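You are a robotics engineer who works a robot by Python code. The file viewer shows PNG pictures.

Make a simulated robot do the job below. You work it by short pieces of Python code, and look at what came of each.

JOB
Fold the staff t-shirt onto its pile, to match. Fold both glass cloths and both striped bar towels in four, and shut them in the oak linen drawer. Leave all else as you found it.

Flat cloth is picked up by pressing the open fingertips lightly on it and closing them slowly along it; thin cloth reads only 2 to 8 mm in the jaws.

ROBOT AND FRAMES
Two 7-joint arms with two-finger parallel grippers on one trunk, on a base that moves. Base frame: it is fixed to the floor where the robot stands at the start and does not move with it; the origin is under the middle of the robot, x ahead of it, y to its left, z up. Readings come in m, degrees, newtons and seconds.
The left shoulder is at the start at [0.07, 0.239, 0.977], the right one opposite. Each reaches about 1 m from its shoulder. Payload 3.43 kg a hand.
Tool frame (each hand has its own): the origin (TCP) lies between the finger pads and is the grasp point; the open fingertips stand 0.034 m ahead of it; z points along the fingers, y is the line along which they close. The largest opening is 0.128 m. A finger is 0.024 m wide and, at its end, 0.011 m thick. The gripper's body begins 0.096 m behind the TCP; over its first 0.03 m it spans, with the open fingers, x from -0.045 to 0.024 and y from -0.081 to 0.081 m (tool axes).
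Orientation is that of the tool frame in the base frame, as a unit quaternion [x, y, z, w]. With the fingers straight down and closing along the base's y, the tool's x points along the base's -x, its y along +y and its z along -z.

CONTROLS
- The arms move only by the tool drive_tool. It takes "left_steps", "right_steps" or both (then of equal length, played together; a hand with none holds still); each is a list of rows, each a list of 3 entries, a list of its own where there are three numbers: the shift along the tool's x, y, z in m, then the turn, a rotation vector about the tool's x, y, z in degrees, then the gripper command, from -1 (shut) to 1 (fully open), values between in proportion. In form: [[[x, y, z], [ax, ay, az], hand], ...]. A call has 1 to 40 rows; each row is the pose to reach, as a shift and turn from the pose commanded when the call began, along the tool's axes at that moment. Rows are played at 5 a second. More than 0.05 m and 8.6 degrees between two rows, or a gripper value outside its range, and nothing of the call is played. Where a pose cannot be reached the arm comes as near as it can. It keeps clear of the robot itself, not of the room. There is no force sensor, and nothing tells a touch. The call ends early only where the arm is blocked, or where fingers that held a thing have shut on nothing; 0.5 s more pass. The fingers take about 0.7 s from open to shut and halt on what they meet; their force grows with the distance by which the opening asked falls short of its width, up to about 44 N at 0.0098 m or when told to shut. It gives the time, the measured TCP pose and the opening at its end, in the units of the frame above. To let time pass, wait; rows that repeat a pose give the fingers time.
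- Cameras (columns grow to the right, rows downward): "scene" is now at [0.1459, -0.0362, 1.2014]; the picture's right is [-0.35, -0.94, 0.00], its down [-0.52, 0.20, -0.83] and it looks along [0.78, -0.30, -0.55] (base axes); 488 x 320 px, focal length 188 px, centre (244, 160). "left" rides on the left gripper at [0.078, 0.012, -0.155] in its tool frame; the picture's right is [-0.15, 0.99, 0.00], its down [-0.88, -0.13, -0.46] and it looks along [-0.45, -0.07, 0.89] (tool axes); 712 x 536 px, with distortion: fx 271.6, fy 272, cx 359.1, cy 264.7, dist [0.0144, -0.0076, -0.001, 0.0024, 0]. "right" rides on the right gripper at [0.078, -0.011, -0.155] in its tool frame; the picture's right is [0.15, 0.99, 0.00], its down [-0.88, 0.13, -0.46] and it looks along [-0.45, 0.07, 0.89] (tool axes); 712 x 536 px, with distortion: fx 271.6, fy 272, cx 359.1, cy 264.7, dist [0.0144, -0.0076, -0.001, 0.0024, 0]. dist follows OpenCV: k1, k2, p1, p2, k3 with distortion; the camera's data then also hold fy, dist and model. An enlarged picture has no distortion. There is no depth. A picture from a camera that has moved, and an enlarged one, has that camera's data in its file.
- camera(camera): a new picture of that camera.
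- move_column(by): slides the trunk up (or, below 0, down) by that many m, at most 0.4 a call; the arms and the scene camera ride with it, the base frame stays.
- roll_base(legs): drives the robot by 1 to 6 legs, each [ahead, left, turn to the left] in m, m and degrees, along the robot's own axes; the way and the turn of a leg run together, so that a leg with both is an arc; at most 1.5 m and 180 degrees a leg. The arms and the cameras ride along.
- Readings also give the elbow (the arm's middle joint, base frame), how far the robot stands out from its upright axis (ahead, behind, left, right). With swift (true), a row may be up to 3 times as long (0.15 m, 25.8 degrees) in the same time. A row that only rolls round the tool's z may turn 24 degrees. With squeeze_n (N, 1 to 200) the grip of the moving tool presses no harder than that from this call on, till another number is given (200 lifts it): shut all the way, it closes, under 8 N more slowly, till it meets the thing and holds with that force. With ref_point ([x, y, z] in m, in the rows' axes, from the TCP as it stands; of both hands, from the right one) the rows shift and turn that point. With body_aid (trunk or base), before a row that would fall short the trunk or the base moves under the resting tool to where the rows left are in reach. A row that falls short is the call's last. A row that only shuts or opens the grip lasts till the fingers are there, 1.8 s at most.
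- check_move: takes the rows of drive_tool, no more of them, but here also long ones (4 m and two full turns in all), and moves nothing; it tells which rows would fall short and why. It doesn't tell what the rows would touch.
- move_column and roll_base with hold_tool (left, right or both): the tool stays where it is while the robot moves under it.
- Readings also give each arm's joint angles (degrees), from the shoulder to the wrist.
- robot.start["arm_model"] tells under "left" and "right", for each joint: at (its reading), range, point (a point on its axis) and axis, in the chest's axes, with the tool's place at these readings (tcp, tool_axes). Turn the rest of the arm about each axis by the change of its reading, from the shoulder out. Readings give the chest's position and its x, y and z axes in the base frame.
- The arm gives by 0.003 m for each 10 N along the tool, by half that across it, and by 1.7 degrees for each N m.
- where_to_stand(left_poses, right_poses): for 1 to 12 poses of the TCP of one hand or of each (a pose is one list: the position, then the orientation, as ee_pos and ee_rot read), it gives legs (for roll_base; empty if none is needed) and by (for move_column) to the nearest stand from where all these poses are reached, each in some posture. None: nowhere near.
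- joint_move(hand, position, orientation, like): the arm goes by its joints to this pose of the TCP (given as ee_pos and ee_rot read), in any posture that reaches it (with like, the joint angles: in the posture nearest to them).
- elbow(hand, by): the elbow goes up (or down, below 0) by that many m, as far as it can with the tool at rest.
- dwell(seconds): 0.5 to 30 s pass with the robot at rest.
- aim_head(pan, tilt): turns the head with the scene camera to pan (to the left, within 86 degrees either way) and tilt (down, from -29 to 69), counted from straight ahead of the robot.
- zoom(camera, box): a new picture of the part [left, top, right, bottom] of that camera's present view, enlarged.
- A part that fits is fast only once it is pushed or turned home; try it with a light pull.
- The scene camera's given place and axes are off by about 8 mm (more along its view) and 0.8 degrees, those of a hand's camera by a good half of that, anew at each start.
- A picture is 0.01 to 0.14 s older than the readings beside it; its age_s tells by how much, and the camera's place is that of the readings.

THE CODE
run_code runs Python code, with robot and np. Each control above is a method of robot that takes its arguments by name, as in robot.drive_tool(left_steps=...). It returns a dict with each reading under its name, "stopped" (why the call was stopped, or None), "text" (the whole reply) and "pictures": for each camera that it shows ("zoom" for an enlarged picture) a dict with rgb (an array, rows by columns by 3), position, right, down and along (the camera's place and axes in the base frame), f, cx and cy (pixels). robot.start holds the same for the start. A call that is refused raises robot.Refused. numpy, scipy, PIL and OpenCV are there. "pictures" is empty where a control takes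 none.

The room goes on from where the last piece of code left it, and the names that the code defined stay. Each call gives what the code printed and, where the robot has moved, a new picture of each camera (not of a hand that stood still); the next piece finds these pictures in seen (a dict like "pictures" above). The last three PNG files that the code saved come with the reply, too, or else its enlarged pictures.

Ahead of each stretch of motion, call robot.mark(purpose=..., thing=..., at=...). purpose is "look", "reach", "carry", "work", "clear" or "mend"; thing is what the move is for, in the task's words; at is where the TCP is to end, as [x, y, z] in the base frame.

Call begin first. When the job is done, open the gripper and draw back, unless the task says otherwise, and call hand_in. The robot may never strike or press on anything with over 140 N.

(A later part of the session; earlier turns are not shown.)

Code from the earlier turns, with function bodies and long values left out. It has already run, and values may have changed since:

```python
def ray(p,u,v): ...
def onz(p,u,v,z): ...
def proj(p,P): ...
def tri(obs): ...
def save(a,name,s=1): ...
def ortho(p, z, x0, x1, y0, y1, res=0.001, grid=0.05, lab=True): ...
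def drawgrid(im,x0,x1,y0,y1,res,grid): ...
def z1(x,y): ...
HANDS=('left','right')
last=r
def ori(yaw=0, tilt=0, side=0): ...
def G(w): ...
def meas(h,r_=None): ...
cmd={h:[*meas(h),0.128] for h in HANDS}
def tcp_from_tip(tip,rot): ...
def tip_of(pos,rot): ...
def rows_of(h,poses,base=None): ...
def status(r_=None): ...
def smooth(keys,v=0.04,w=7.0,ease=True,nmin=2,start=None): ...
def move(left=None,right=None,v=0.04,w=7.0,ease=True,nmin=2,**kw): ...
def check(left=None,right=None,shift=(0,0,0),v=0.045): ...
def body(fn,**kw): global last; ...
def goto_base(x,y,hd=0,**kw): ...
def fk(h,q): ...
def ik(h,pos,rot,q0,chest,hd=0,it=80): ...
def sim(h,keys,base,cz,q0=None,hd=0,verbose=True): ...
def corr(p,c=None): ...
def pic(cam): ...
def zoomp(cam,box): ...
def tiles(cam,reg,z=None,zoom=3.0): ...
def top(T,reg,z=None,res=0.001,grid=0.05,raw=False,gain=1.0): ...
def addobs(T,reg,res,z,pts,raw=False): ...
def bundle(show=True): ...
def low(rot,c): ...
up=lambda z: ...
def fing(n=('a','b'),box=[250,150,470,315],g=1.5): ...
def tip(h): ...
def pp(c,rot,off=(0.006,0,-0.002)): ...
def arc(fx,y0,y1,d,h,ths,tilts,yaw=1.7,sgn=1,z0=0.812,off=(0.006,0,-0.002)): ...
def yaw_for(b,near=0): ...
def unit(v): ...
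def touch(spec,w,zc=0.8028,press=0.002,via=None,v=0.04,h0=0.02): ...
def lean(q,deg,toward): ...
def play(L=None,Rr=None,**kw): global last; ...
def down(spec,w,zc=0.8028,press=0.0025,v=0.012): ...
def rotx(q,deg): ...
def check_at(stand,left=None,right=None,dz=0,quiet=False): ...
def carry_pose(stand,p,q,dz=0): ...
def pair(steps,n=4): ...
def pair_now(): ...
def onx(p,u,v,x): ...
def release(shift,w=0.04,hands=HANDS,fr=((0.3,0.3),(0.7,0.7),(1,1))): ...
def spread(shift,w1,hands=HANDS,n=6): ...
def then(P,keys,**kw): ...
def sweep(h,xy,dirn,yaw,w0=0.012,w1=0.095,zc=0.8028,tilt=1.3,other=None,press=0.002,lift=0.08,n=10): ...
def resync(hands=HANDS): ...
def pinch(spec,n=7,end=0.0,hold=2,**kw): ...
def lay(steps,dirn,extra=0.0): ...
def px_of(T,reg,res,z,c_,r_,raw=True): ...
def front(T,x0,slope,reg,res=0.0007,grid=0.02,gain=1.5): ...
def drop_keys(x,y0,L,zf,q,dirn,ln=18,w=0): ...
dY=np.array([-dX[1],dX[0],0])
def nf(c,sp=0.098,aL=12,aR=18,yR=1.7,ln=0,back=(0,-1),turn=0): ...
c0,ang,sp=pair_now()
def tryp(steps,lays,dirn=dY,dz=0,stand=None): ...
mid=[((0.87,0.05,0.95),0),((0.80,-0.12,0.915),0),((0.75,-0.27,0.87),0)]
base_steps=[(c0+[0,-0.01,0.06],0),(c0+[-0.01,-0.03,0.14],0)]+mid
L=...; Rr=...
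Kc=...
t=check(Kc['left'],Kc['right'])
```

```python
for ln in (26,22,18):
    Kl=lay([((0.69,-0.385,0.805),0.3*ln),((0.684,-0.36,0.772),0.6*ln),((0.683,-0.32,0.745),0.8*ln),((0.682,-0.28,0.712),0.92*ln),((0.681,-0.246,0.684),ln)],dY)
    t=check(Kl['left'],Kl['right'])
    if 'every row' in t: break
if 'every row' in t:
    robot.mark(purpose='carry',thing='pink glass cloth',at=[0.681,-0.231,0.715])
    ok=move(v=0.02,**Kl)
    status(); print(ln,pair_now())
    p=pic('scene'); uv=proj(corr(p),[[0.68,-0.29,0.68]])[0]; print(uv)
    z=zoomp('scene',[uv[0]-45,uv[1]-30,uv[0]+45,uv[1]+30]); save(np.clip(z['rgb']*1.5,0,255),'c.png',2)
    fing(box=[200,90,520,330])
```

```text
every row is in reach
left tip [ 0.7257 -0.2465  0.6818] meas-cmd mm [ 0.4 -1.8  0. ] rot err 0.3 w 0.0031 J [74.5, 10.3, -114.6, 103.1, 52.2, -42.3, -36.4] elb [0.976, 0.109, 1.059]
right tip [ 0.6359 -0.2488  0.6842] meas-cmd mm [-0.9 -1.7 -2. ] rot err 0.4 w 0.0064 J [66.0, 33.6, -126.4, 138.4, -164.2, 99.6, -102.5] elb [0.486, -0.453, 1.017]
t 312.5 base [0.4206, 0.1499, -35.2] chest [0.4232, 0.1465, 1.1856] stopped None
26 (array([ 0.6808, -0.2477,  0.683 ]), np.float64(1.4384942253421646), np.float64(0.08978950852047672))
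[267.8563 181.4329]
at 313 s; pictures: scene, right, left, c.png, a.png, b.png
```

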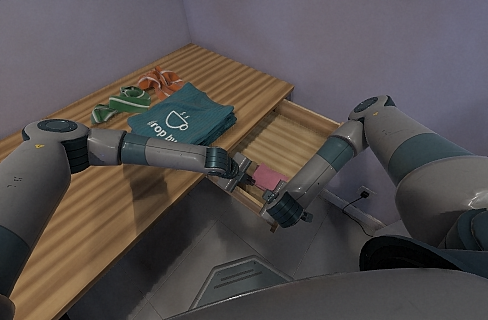

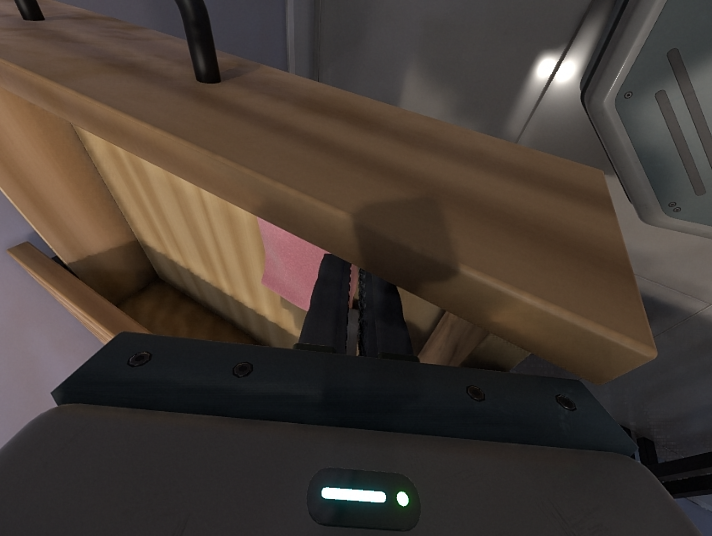

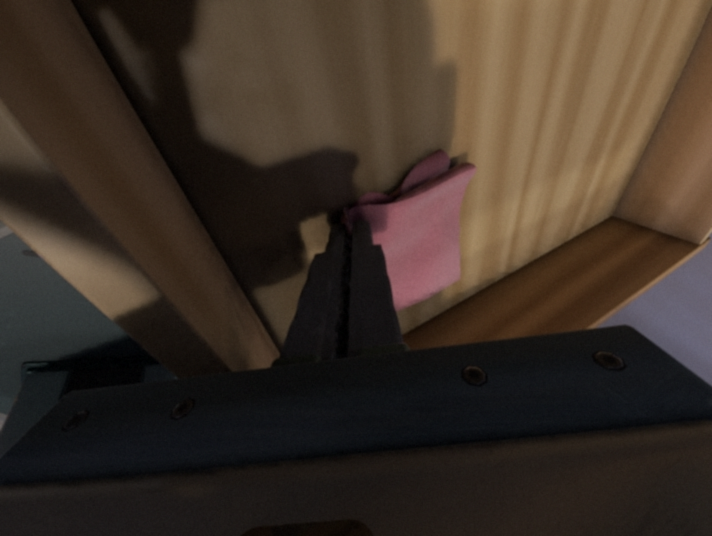

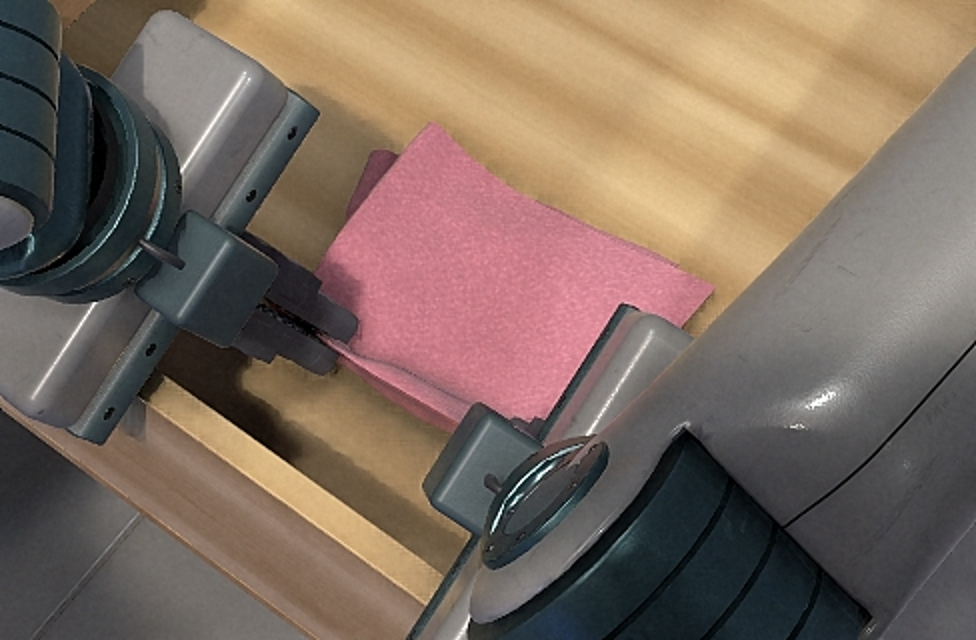

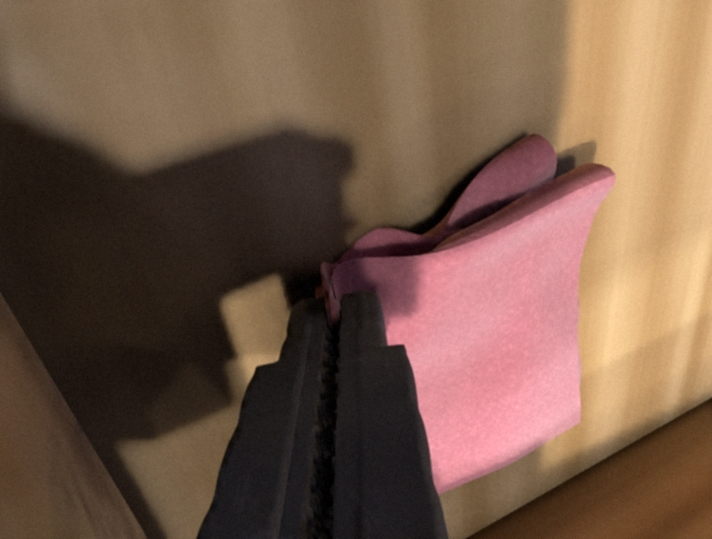

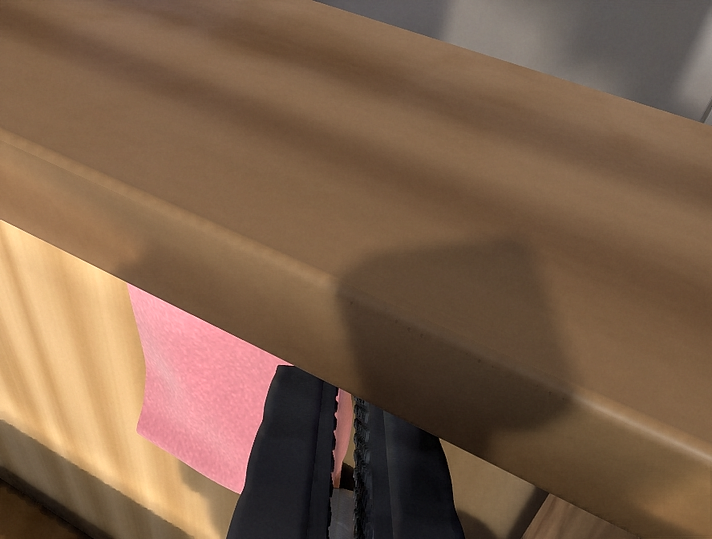

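```python
def rel_lay(steps,dirn,hands=HANDS):
    """steps: (advance, rise, change of lean, opening)"""
    back=(-dirn[0],-dirn[1])
    return {h:[(tip(h)+np.array(dirn)*a+up(z),lean(cmd[h][1],l,back) if l else cmd[h][1],w) for a,z,l,w in steps] for h in hands}
Kr=rel_lay([(0.004,0,-2,0.008),(0.010,0,-5,0.018),(0.017,0.002,-9,0.022),(0.024,0.008,-14,0.022)],dY)
Ku=rel_lay([(0.024,0.05,-20,0.025),(0.0,0.20,-26,0.035)],dY)
Ku['left'][-1]=(Ku['left'][-1][0]+[0.05,0,0.03],)+Ku['left'][-1][1:]
Ku['right'][-1]=(Ku['right'][-1][0]+[0.06,-0.04,0.0],)+Ku['right'][-1][1:]
t=check(Kr['left']+Ku['left'],Kr['right']+Ku['right'])
if 'every row' in t:
    robot.mark(purpose='clear',thing='pink glass cloth',at=[0.73,-0.26,0.93])
    P={h:[(tcp_from_tip(p,q),q,w) for p,q,w in Kr[h]] for h in HANDS}
    P=then(P,Ku,v=0.035)
    play(P['left'],P['right']); status()
    regD=(0.55,0.87,-0.46,-0.14)
    T=tiles('scene',regD,z=0.672,zoom=5); save(top(T,regD,z=0.672,res=0.0005,grid=0.02,gain=1.4),'a.png')
    p=pic('scene'); uv=proj(corr(p),[[0.68,-0.29,0.68]])[0]
    z=zoomp('scene',[uv[0]-36,uv[1]-24,uv[0]+36,uv[1]+24]); save(np.clip(z['rgb']*1.5,0,255),'c.png',2)
```

```text
right hand would fall short: row 5, 6 (row 5: joint 4 at its end (1 is at the shoulder); short by 0.005 m and 1.0 degrees; another posture of the arm reaches the last pose; with body_aid the robot looks for a place from which the rows are in reach)
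at 313 s; pictures: scene
```

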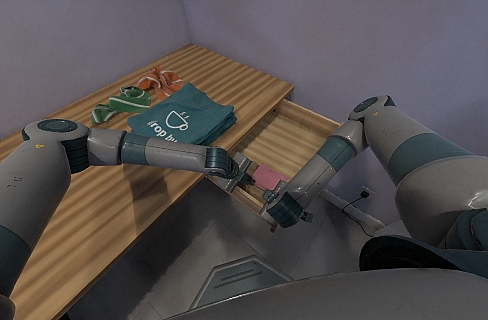

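```python
Ku=rel_lay([(0.023,0.02,-17,0.024)],dY)
t=check(Kr['left']+Ku['left'],Kr['right']+Ku['right'])
if 'every row' in t:
    robot.mark(purpose='clear',thing='pink glass cloth',at=[0.68,-0.22,0.89])
    P={h:[(tcp_from_tip(p,q),q,w) for p,q,w in Kr[h]+Ku[h]] for h in HANDS}
    if play(P['left'],P['right']): body(robot.move_column,by=0.16)
    status()
    regD=(0.55,0.87,-0.46,-0.14)
    T=tiles('scene',regD,z=0.672,zoom=5); save(top(T,regD,z=0.672,res=0.0005,grid=0.02,gain=1.4),'a.png')
    save(np.clip(zoomp('left',[240,140,480,320])['rgb']*1.5,0,255),'b.png')
    save(np.clip(zoomp('right',[240,140,480,320])['rgb']*1.5,0,255),'c.png')
```

```text
every row is in reach
left tip [ 0.7262 -0.223   0.8599] meas-cmd mm [ 1.3 -0.8 -0.5] rot err 0.3 w 0.0251 J [82.3, 4.2, -116.6, 97.9, 80.4, -49.8, -47.1] elb [0.963, 0.063, 1.275]
right tip [ 0.6352 -0.2246  0.8631] meas-cmd mm [-1.2  0.1 -2.3] rot err 0.4 w 0.0245 J [71.0, 42.6, -122.3, 141.9, -156.0, 80.2, -104.9] elb [0.438, -0.485, 1.221]
t 317.8 base [0.4206, 0.1499, -35.2] chest [0.4237, 0.1453, 1.346] stopped None
at 318 s; pictures: scene, right, left, a.png, b.png, c.png
```

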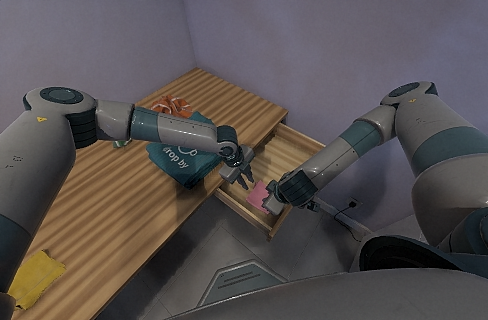

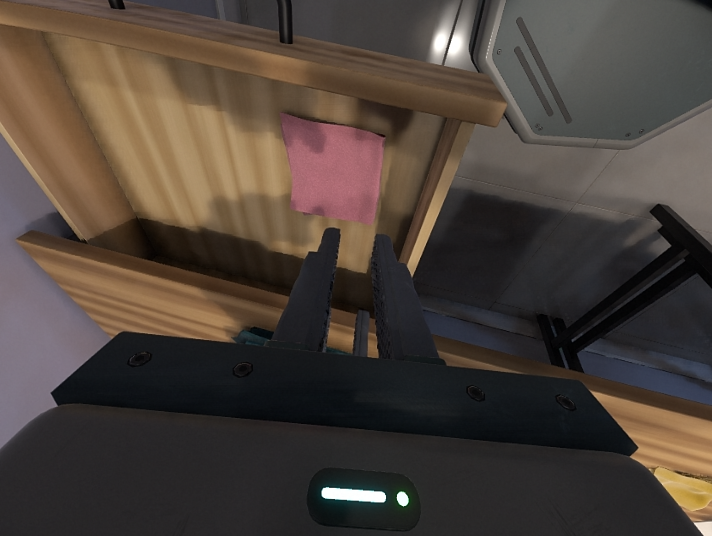

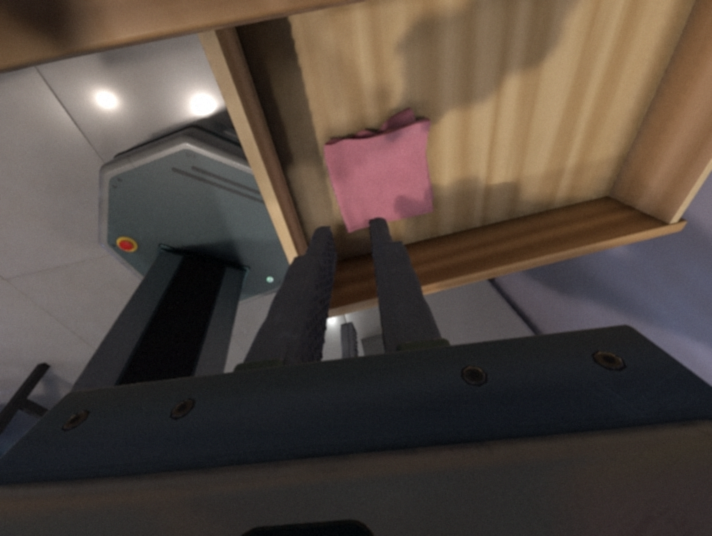

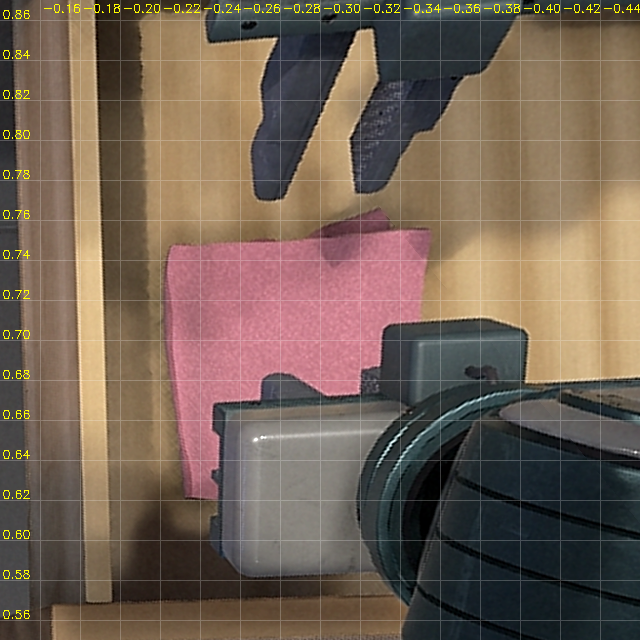

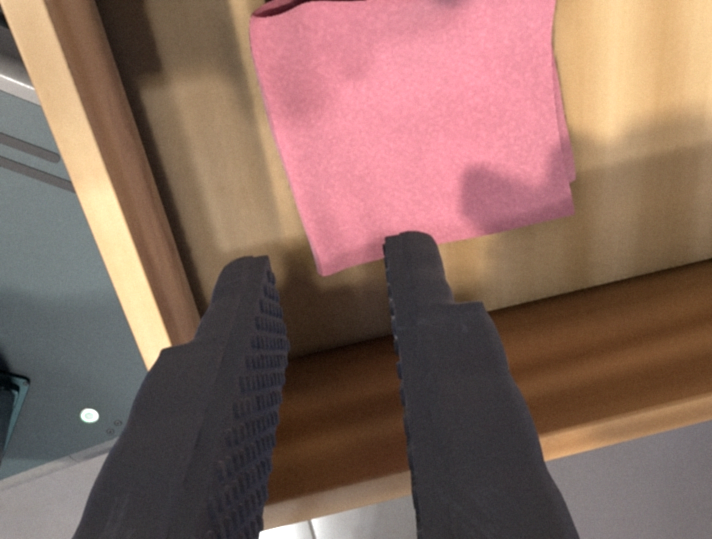

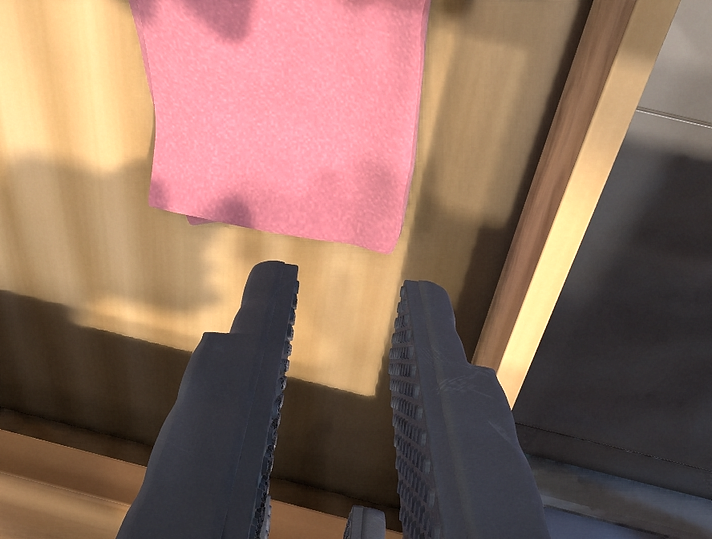

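```python
ay,by_=nf((1.07,0.525,0.805),sp=0.078,aL=12,aR=18,turn=5)
for st in [(0.50,0.40,-15),(0.52,0.42,-20),(0.52,0.36,-10),(0.52,0.30,0),(0.55,0.40,-15)]:
    print(st,check_at(st,[(ay[0]+up(0.1),ay[1]),ay],[(by_[0]+up(0.1),by_[1]),by_],quiet=True)[:200])
    o=sim('right',[by_],st[:2],1.346,hd=st[2]); o=sim('left',[ay],st[:2],1.346,hd=st[2])
```

```text
(0.5, 0.4, -15) every row is in reach
right [1.031 0.52  0.805] err 0.000 [  61.  -14. -105.   78. -135.   75.  -99.] elb [0.88 0.19 1.14]
left [1.109 0.53  0.805] err 0.000 [  80.   40. -120.   87.   97.  -58. -115.] elb [1.03 0.77 1.27]
(0.52, 0.42, -20) every row is in reach
right [1.031 0.52  0.805] err 0.000 [  59.  -15. -105.   81. -136.   77. -100.] elb [0.88 0.19 1.13]
left [1.109 0.53  0.805] err 0.000 [  81.   46. -122.   94.   93.  -56. -107.] elb [1.06 0.78 1.28]
(0.52, 0.36, -10) every row is in reach
right [1.031 0.52  0.805] err 0.000 [  60.  -14. -104.   79. -136.   78.  -93.] elb [0.92 0.18 1.14]
left [1.109 0.53  0.805] err 0.000 [  80.   39. -120.   88.   96.  -59. -117.] elb [1.02 0.76 1.27]
(0.52, 0.3, 0) every row is in reach
right [1.031 0.52  0.805] err 0.000 [  61.  -13. -103.   77. -135.   79.  -88.] elb [0.95 0.18 1.14]
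left [1.109 0.53  0.805] err 0.000 [  79.   31. -118.   79.   98.  -62. -128.] elb [0.97 0.73 1.26]
(0.55, 0.4, -15) every row is in reach
right [1.031 0.52  0.805] err 0.000 [  59.  -13. -106.   87. -138.   80.  -93.] elb [0.93 0.18 1.13]
left [1.109 0.53  0.805] err 0.000 [  81.   42. -122.   97.   91.  -56. -106.] elb [1.07 0.79 1.28]
at 318 s; pictures: scene
```

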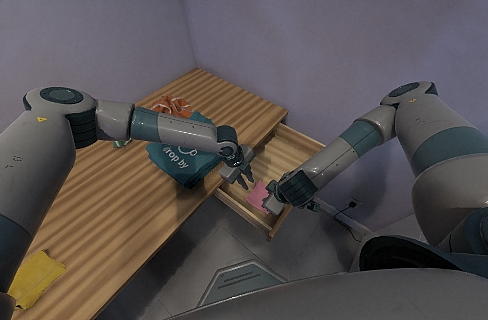

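```python
robot.mark(purpose='reach',thing='yellow glass cloth',at=[1.07,0.525,0.90])
goto_base(0.52,0.40,-22)
KL=[((1.0,0.30,0.90),ay[1],0.04),(ay[0]+up(0.07),ay[1],0.045)]
KR=[((0.92,0.29,0.90),by_[1],0.04),(by_[0]+up(0.07),by_[1],0.045)]
t=check(KL,KR)
if 'every row' in t:
    move(left=KL,right=KR,v=0.04)
status()
regY=(0.96,1.18,0.37,0.60)
TL=tiles('left',regY,z=0.808,zoom=4); TR=tiles('right',regY,z=0.808,zoom=4)
save(top(TL,regY,z=0.808,res=0.0003,grid=0.02,gain=1.6),'a.png'); save(top(TR,regY,z=0.808,res=0.0003,grid=0.02,gain=1.6),'b.png')
```

```text
every row is in reach
left tip [1.1094 0.5299 0.8747] meas-cmd mm [ 0.5  0.3 -0.3] rot err 0.4 w 0.0431 J [88.9, 53.6, -122.0, 103.3, 94.0, -60.8, -105.4] elb [1.052, 0.8, 1.324]
right tip [1.0277 0.5228 0.8711] meas-cmd mm [-3.5  2.5 -3.8] rot err 0.3 w 0.0435 J [65.1, -19.5, -102.4, 84.9, -131.1, 82.0, -98.5] elb [0.888, 0.182, 1.174]
t 324.7 base [0.5179, 0.402, -21.8] chest [0.5257, 0.4024, 1.346] stopped None
at 325 s; pictures: scene, right, left, a.png, b.png
```

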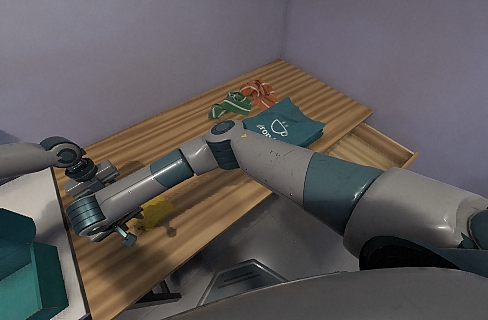

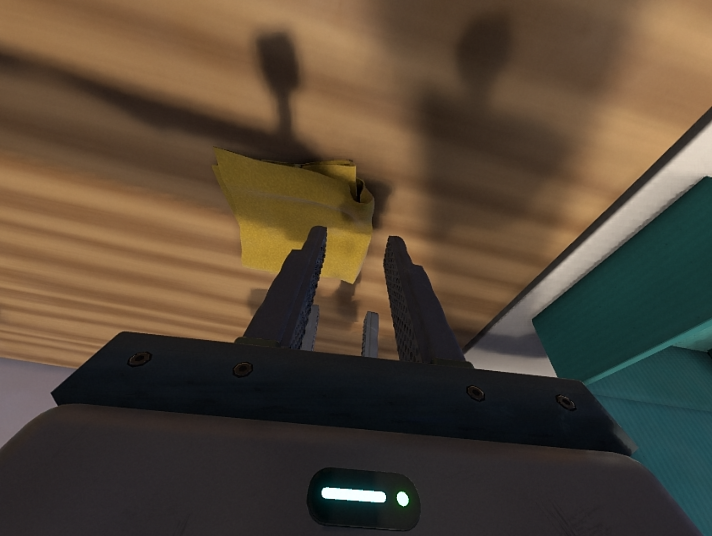

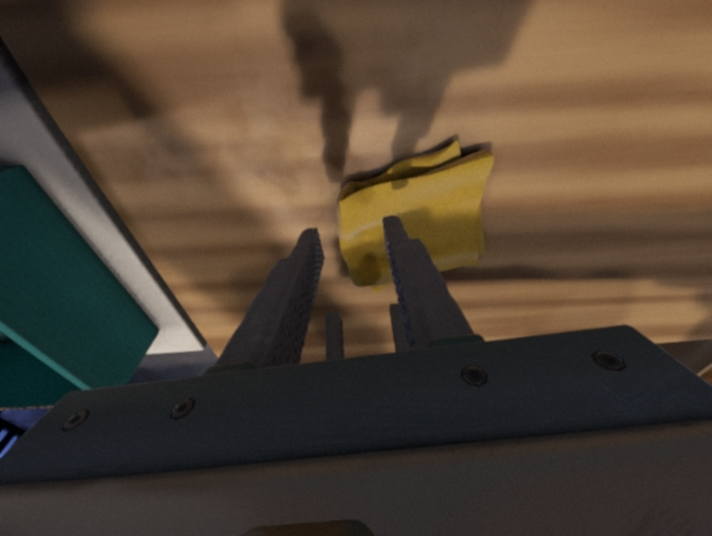

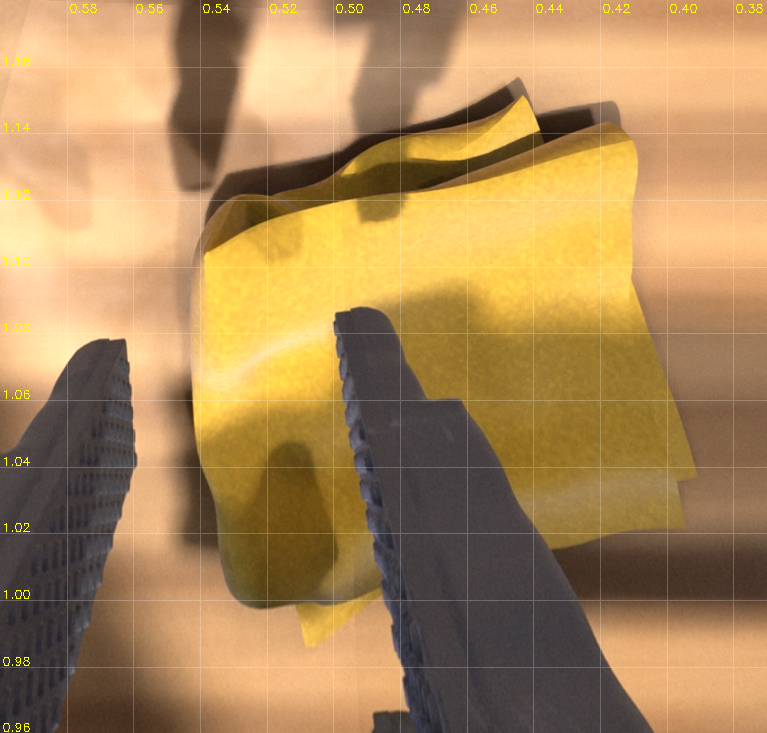

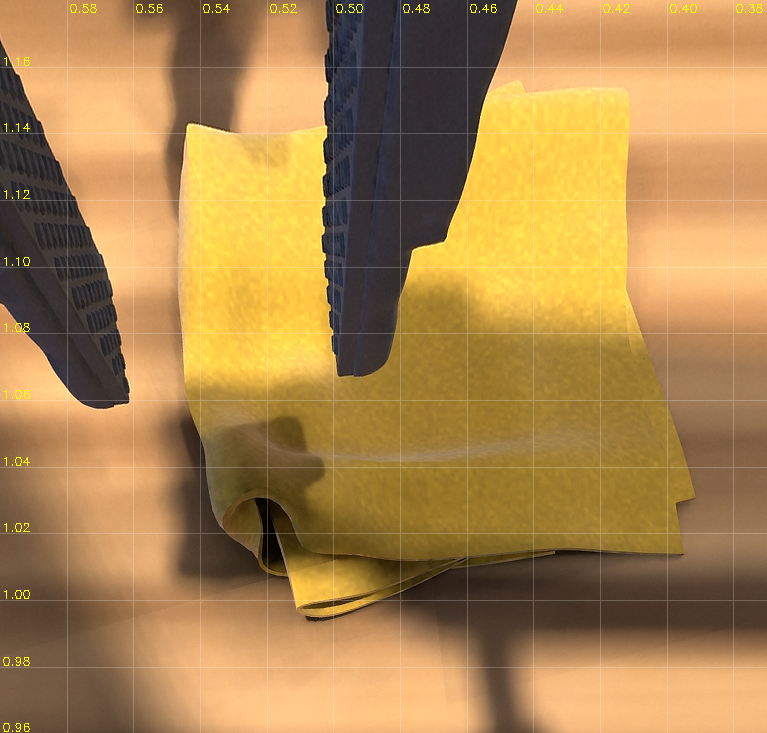

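```python
qa,qb=ay[1],by_[1]; uY=qb.apply([0,1,0]); print(uY)
eL=meas('left')[0]-cmd['left'][0]; eR=meas('right')[0]-cmd['right'][0]
xyL=np.array([1.114,0.5275])-eL[:2]; xyR=np.array([1.018,0.519])-eR[:2]
down({'left':(xyL,qa),'right':(xyR,qb)},0.048,zc=0.8056,press=0.0)
fing()
robot.mark(purpose='work',thing='yellow glass cloth',at=[1.065,0.54,0.84])
sh=unit([uY[0],uY[1],0])*0.014
P={}
for h in HANDS:
    p,q,w=cmd[h]; P[h]=[(p+sh*(i+1)/7,q,w*(6-i)/7) for i in range(7)]+[(p+sh+up(0.0003),q,0)]
play(P['left'],P['right']); status(); fing(n=('c','d'))
```

```text
[-0.1167  0.9932  0.    ]
left give mm -0.2 tip [1.1038 0.5265 0.8076] w 0.0461
right give mm 0.7 tip [1.0283 0.519  0.8095] w 0.0465
left tip [1.1016 0.5398 0.8091] meas-cmd mm [ 0.1 -0.1  0.7] rot err 0.2 w 0.0036 J [82.1, 51.7, -123.3, 98.5, 91.4, -54.7, -107.1] elb [1.054, 0.789, 1.289]
right tip [1.0262 0.5324 0.8106] meas-cmd mm [-3.7  1.1 -2.4] rot err 0.6 w 0.0036 J [59.8, -21.3, -106.7, 77.3, -135.1, 76.7, -99.9] elb [0.871, 0.201, 1.143]
t 328.5 base [0.5179, 0.402, -21.8] chest [0.5248, 0.4021, 1.3457] stopped None
at 329 s; pictures: scene, right, left, b.png, c.png, d.png
```

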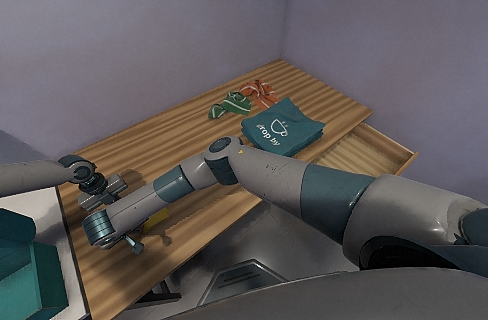

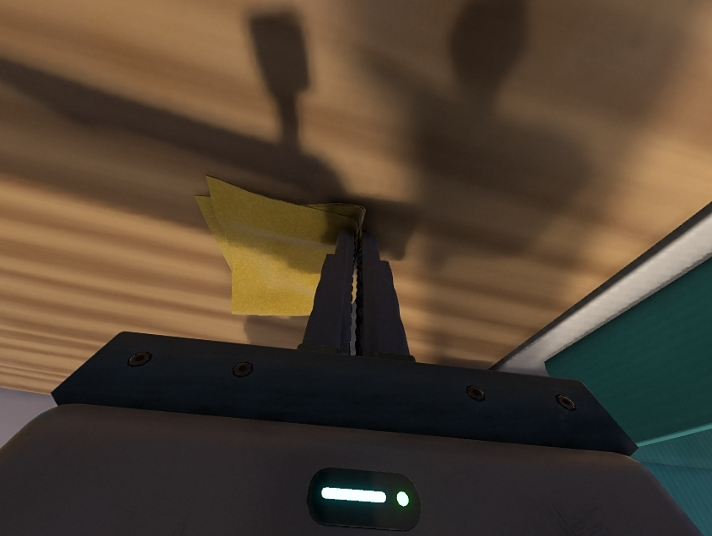

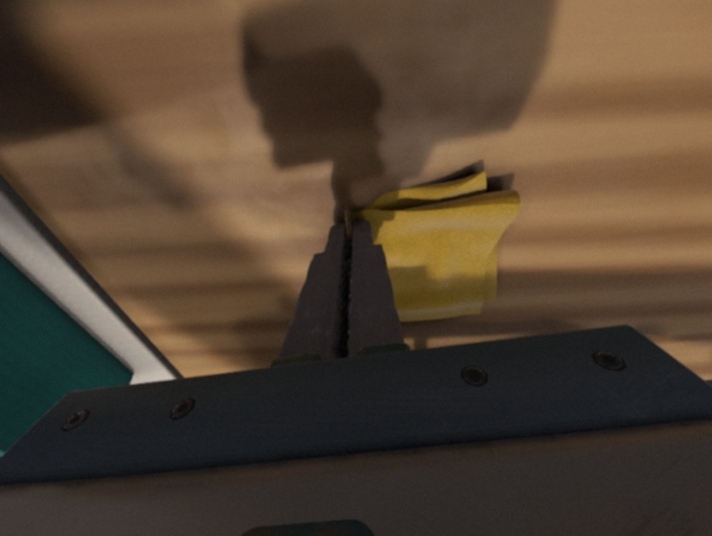

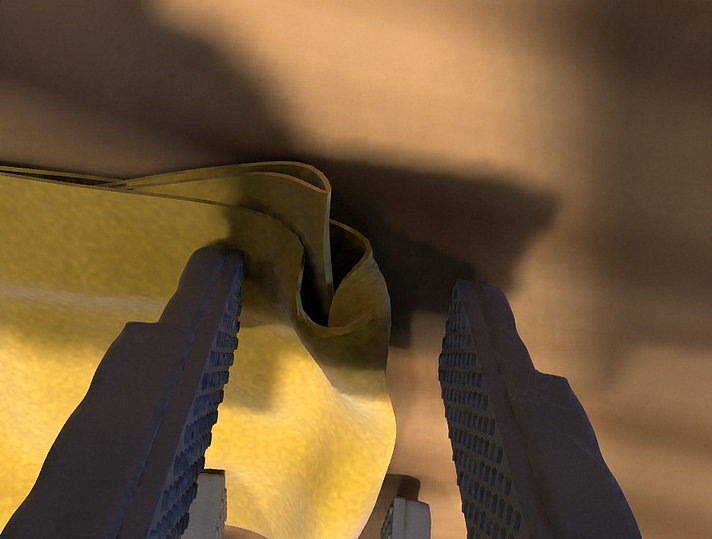

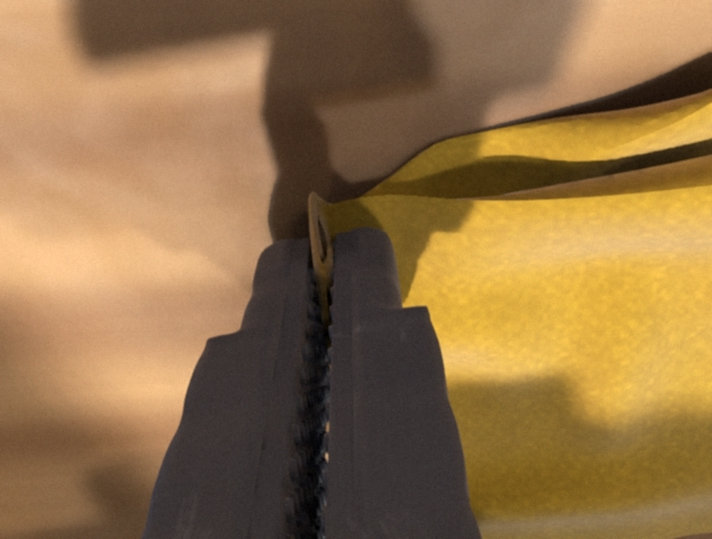

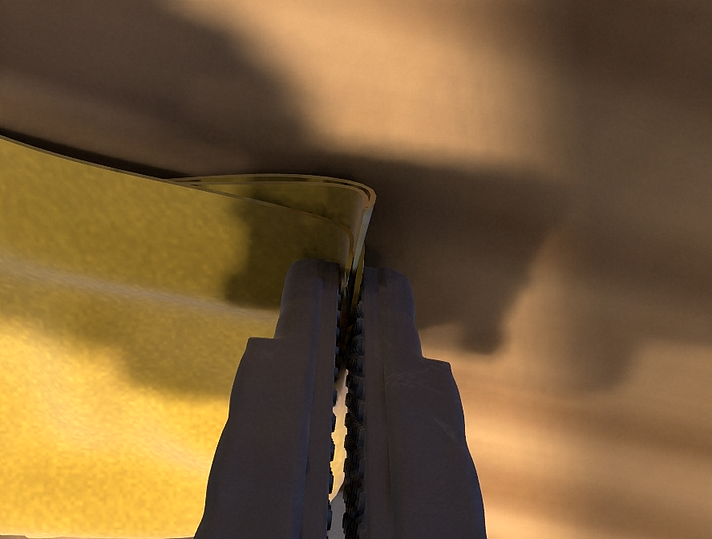

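```python
c0,ang,sp=pair_now(); print(c0,ang,sp)
Kc=pair([(c0+[0,-0.02,0.05],0,0.001),(c0+[-0.005,-0.06,0.12],0,0.002),(c0+[-0.01,-0.09,0.19],0,0.003)])
t=check(Kc['left'],Kc['right'])
if 'every row' in t:
    robot.mark(purpose='carry',thing='yellow glass cloth',at=[0.73,-0.33,0.875])
    ok=move(v=0.03,**Kc)
    print(last['left_gripper_width'],last['right_gripper_width'])
    if ok and min(last['left_gripper_width'],last['right_gripper_width'])>0.002:
        goto_base(0.415,0.15,-37)
    status(); print(pair_now()); fing()
```

```text
[1.0639 0.5361 0.8098] 5.579723600585766 0.07580703042447119
every row is in reach
0.0036 0.0036
left tip [0.9838 0.0489 0.9969] meas-cmd mm [ 1.1  0.6 -0.1] rot err 0.4 w 0.0036 J [99.9, 48.7, -116.8, 110.3, 102.3, -70.4, -95.4] elb [1.042, 0.358, 1.381]
right tip [0.9057 0.0632 0.9994] meas-cmd mm [-2.5  3.8 -2.6] rot err 0.6 w 0.0036 J [76.1, -9.5, -91.9, 105.6, -121.6, 93.0, -95.2] elb [0.714, -0.244, 1.242]
t 333.9 base [0.42, 0.1519, -37.0] chest [0.4244, 0.1511, 1.3426] stopped None
(array([0.9448, 0.0561, 0.9981]), np.float64(-10.433406319535065), np.float64(0.0794363292131219))
at 334 s; pictures: scene, right, left, a.png, b.png
```

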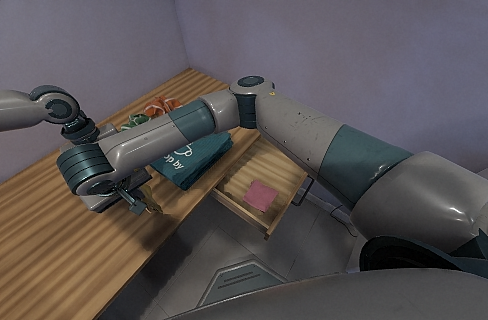

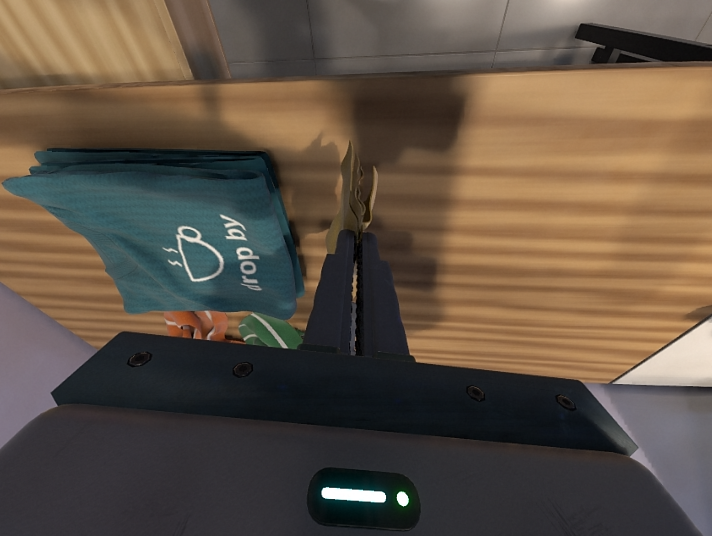

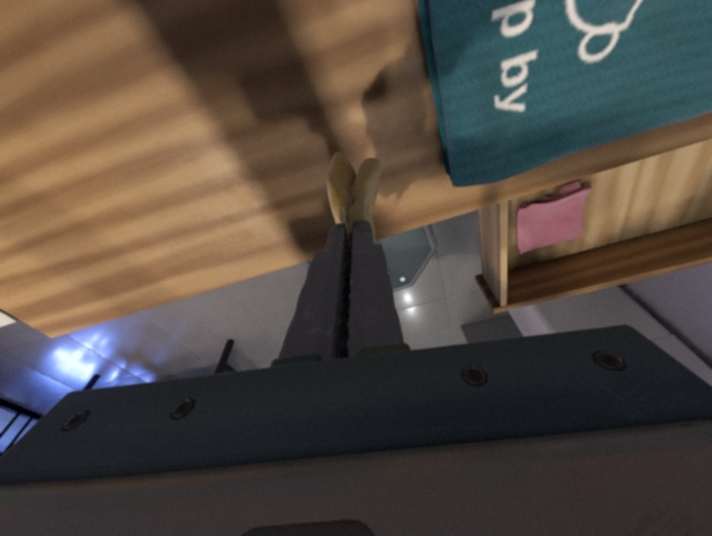

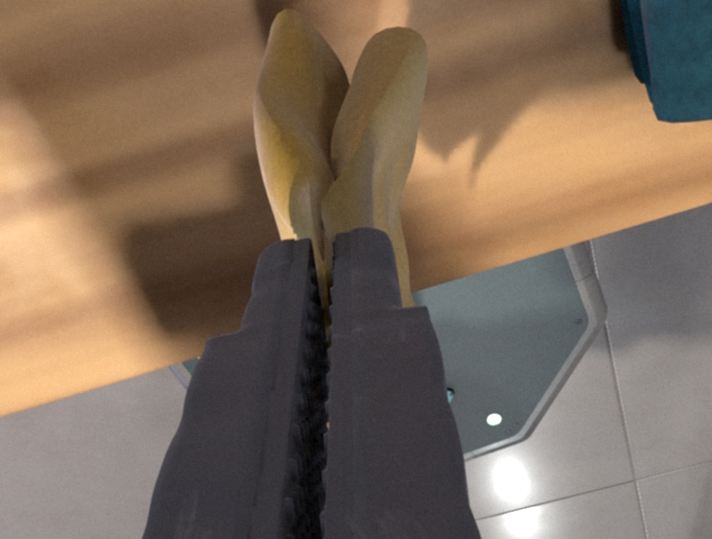

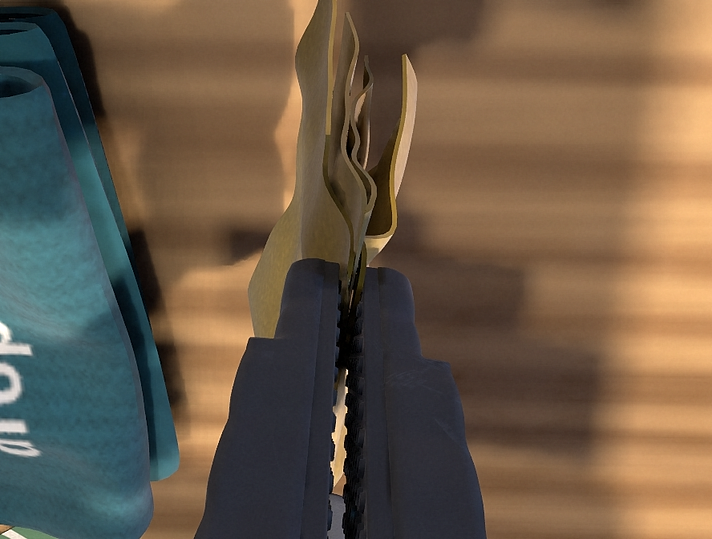

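```python
regD=(0.55,0.87,-0.46,-0.14)
T=tiles('scene',regD,z=0.676,zoom=5); save(top(T,regD,z=0.676,res=0.0005,grid=0.02,gain=1.4),'a.png')
c0,ang,sp=pair_now(); tn=1.5-ang
Kc=pair([((0.88,-0.03,1.01),tn*0.3),((0.81,-0.15,1.01),tn*0.6),((0.73,-0.33,0.995),tn)])
t=check(Kc['left'],Kc['right'])
if 'every row' in t:
    ok=move(v=0.03,**Kc)
    if ok: body(robot.move_column,by=-0.155)
    status(); print(pair_now())
    p=pic('scene'); uv=proj(corr(p),[[0.73,-0.33,0.77]])[0]; print(uv)
    z=zoomp('scene',[uv[0]-54,uv[1]-36,uv[0]+54,uv[1]+36]); save(np.clip(z['rgb']*1.5,0,255),'c.png',2)
```

```text
every row is in reach
left tip [ 0.7686 -0.33    0.8386] meas-cmd mm [ 1.2 -2.2  0.4] rot err 0.2 w 0.0036 J [92.3, -5.0, -107.9, 71.6, 109.6, -68.6, -68.1] elb [0.915, -0.011, 1.196]
right tip [ 0.6889 -0.3315  0.8432] meas-cmd mm [-3.   1.1  0.5] rot err 0.5 w 0.0036 J [78.6, 58.3, -92.4, 132.1, -113.8, 70.4, -143.8] elb [0.317, -0.508, 1.138]
t 341.4 base [0.42, 0.1519, -37.0] chest [0.4206, 0.1468, 1.1891] stopped None
(array([ 0.7288, -0.3308,  0.8409]), np.float64(1.0789818571039043), np.float64(0.07985576346147988))
[260.1353 155.9608]
at 342 s; pictures: scene, right, left, a.png, c.png
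```

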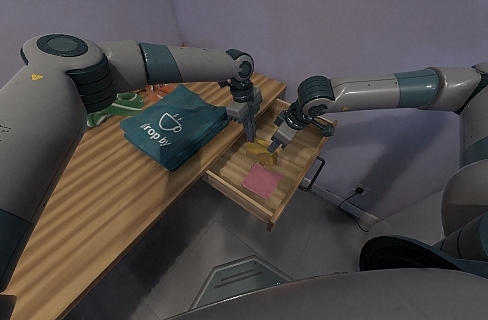

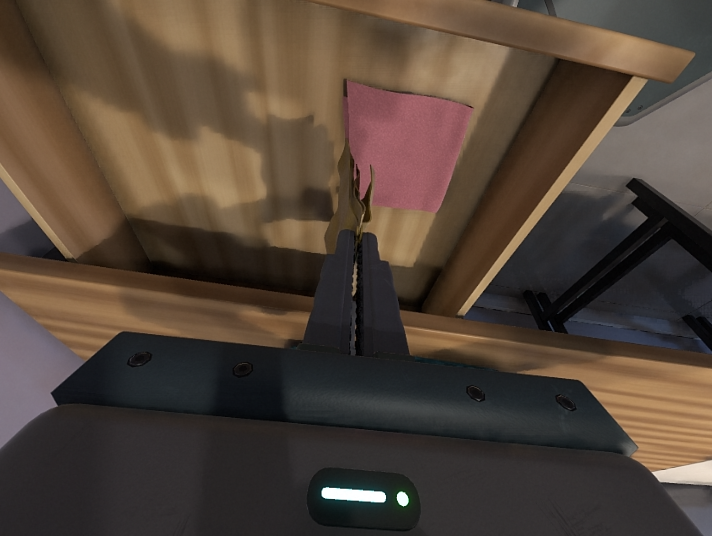

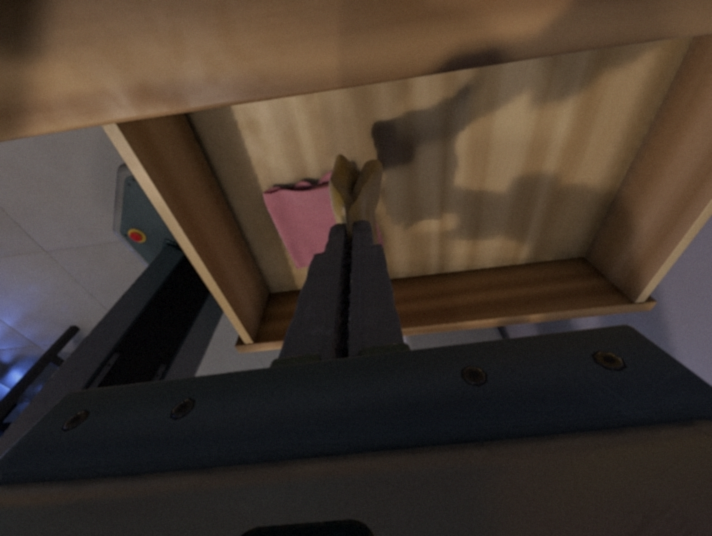

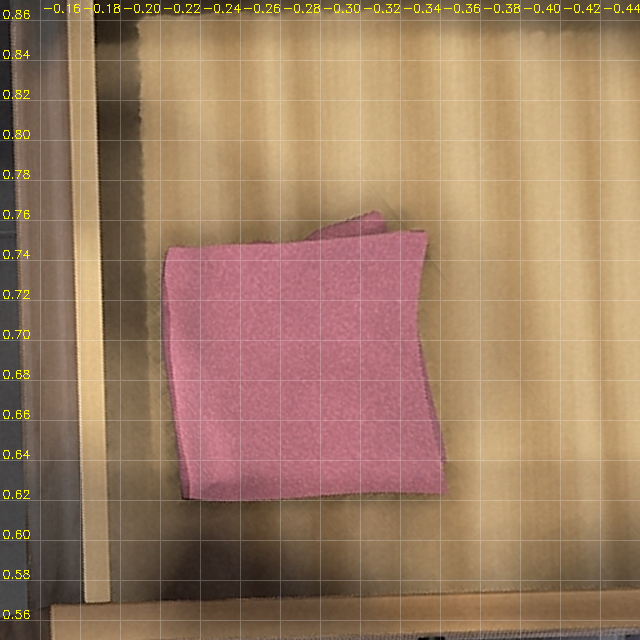

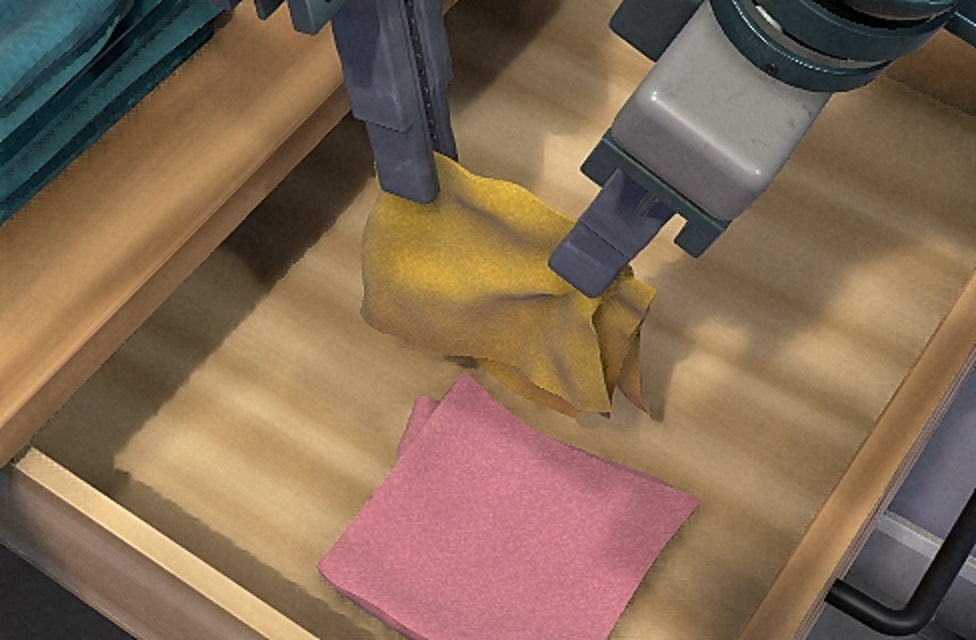

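```python
for ln in (26,22,18):
    Kl=lay([((0.692,-0.355,0.818),0.3*ln),((0.687,-0.335,0.785),0.6*ln),((0.686,-0.302,0.757),0.8*ln),((0.685,-0.268,0.724),0.92*ln),((0.684,-0.241,0.695),ln)],dY,extra=0.004)
    t=check(Kl['left'],Kl['right'])
    if 'every row' in t: break
if 'every row' in t:
    robot.mark(purpose='carry',thing='yellow glass cloth',at=[0.684,-0.226,0.726])
    ok=move(v=0.02,**Kl)
    status(); print(ln,pair_now())
    p=pic('scene'); uv=proj(corr(p),[[0.68,-0.29,0.68]])[0]; print(uv)
    z=zoomp('scene',[uv[0]-45,uv[1]-30,uv[0]+45,uv[1]+30]); save(np.clip(z['rgb']*1.5,0,255),'c.png',2)
    fing(n=('a',None),box=[260,110,520,310])
```

```text
every row is in reach
left tip [ 0.722  -0.2407  0.6924] meas-cmd mm [-1.7 -2.1 -0.3] rot err 0.4 w 0.0036 J [78.6, 11.3, -119.1, 106.5, 48.9, -39.8, -26.5] elb [0.982, 0.094, 1.088]
right tip [ 0.6419 -0.2437  0.6971] meas-cmd mm [-2.5 -0.3 -0.4] rot err 0.6 w 0.0036 J [59.6, 35.4, -114.8, 138.3, -164.2, 101.6, -114.9] elb [0.44, -0.447, 0.991]
t 345.3 base [0.42, 0.1519, -37.0] chest [0.421, 0.148, 1.1876] stopped None
26 (array([ 0.682 , -0.2422,  0.6947]), np.float64(2.1909989131382135), np.float64(0.08033056349768916))
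[263.3122 180.5945]
at 345 s; pictures: scene, right, left, c.png, a.png
```

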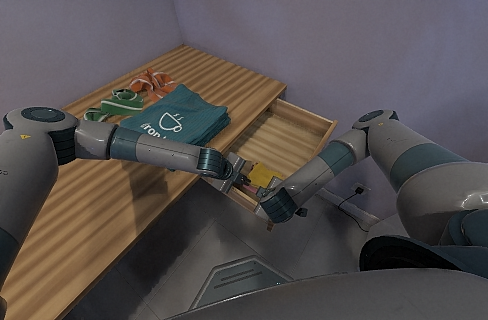

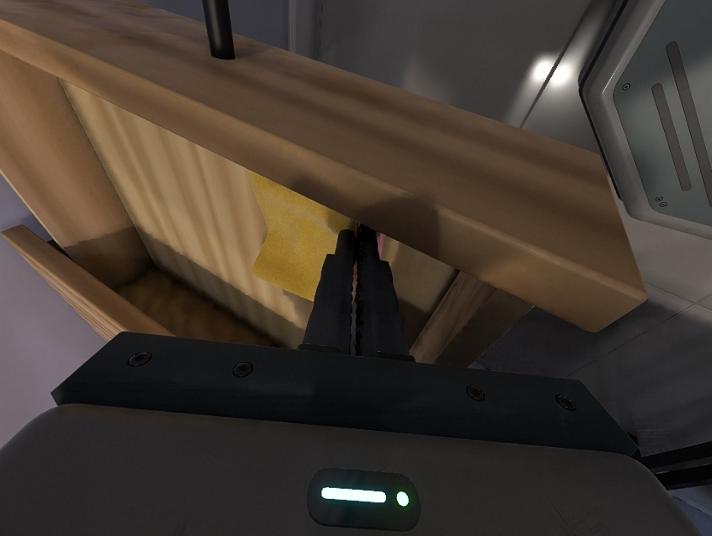

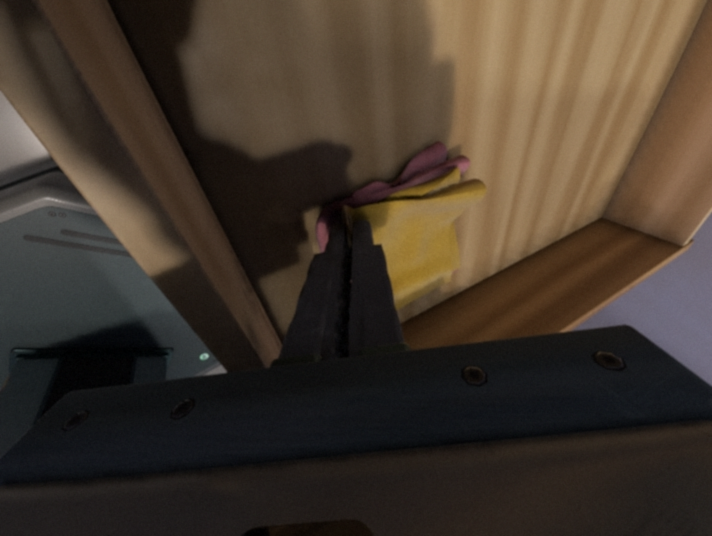

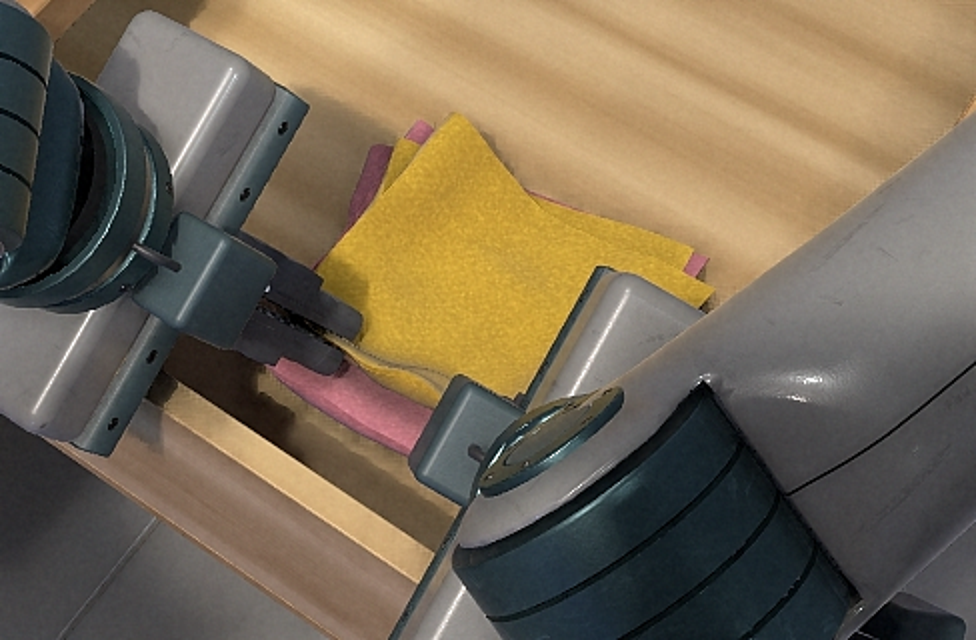

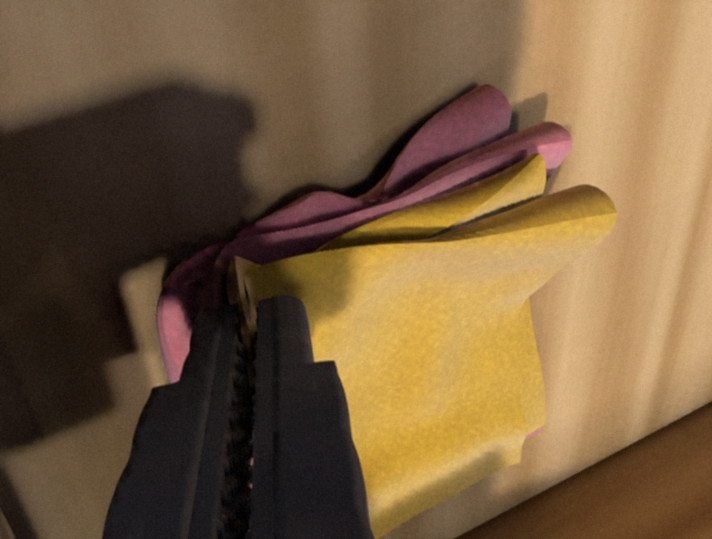

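```python
Kr=rel_lay([(0.004,0.001,-2,0.008),(0.010,0.002,-5,0.018),(0.017,0.005,-9,0.022),(0.022,0.011,-14,0.022),(0.021,0.021,-17,0.024)],dY)
t=check(Kr['left'],Kr['right'])
if 'every row' in t:
    robot.mark(purpose='clear',thing='yellow glass cloth',at=[0.68,-0.22,0.95])
    P={h:[(tcp_from_tip(p,q),q,w) for p,q,w in Kr[h]] for h in HANDS}
    if play(P['left'],P['right']): body(robot.move_column,by=0.21)
    status()
    save(np.clip(zoomp('left',[290,110,480,260])['rgb']*1.5,0,255),'b.png',1.3)
    save(np.clip(zoomp('right',[240,110,430,260])['rgb']*1.5,0,255),'c.png',1.3)
else: print('no')
```

```text
every row is in reach
left tip [ 0.7251 -0.2187  0.9225] meas-cmd mm [ 1.6 -1.1 -0.1] rot err 0.4 w 0.0246 J [88.8, 4.2, -123.5, 101.6, 81.8, -42.2, -40.2] elb [0.963, 0.044, 1.37]
right tip [ 0.6422 -0.2226  0.9268] meas-cmd mm [-1.8  0.6 -1.6] rot err 0.8 w 0.0249 J [63.4, 43.6, -108.6, 141.3, -151.7, 84.1, -116.8] elb [0.396, -0.476, 1.24]
t 350.8 base [0.42, 0.1519, -37.0] chest [0.4215, 0.1466, 1.3972] stopped None
at 351 s; pictures: scene, right, left, b.png, c.png
```

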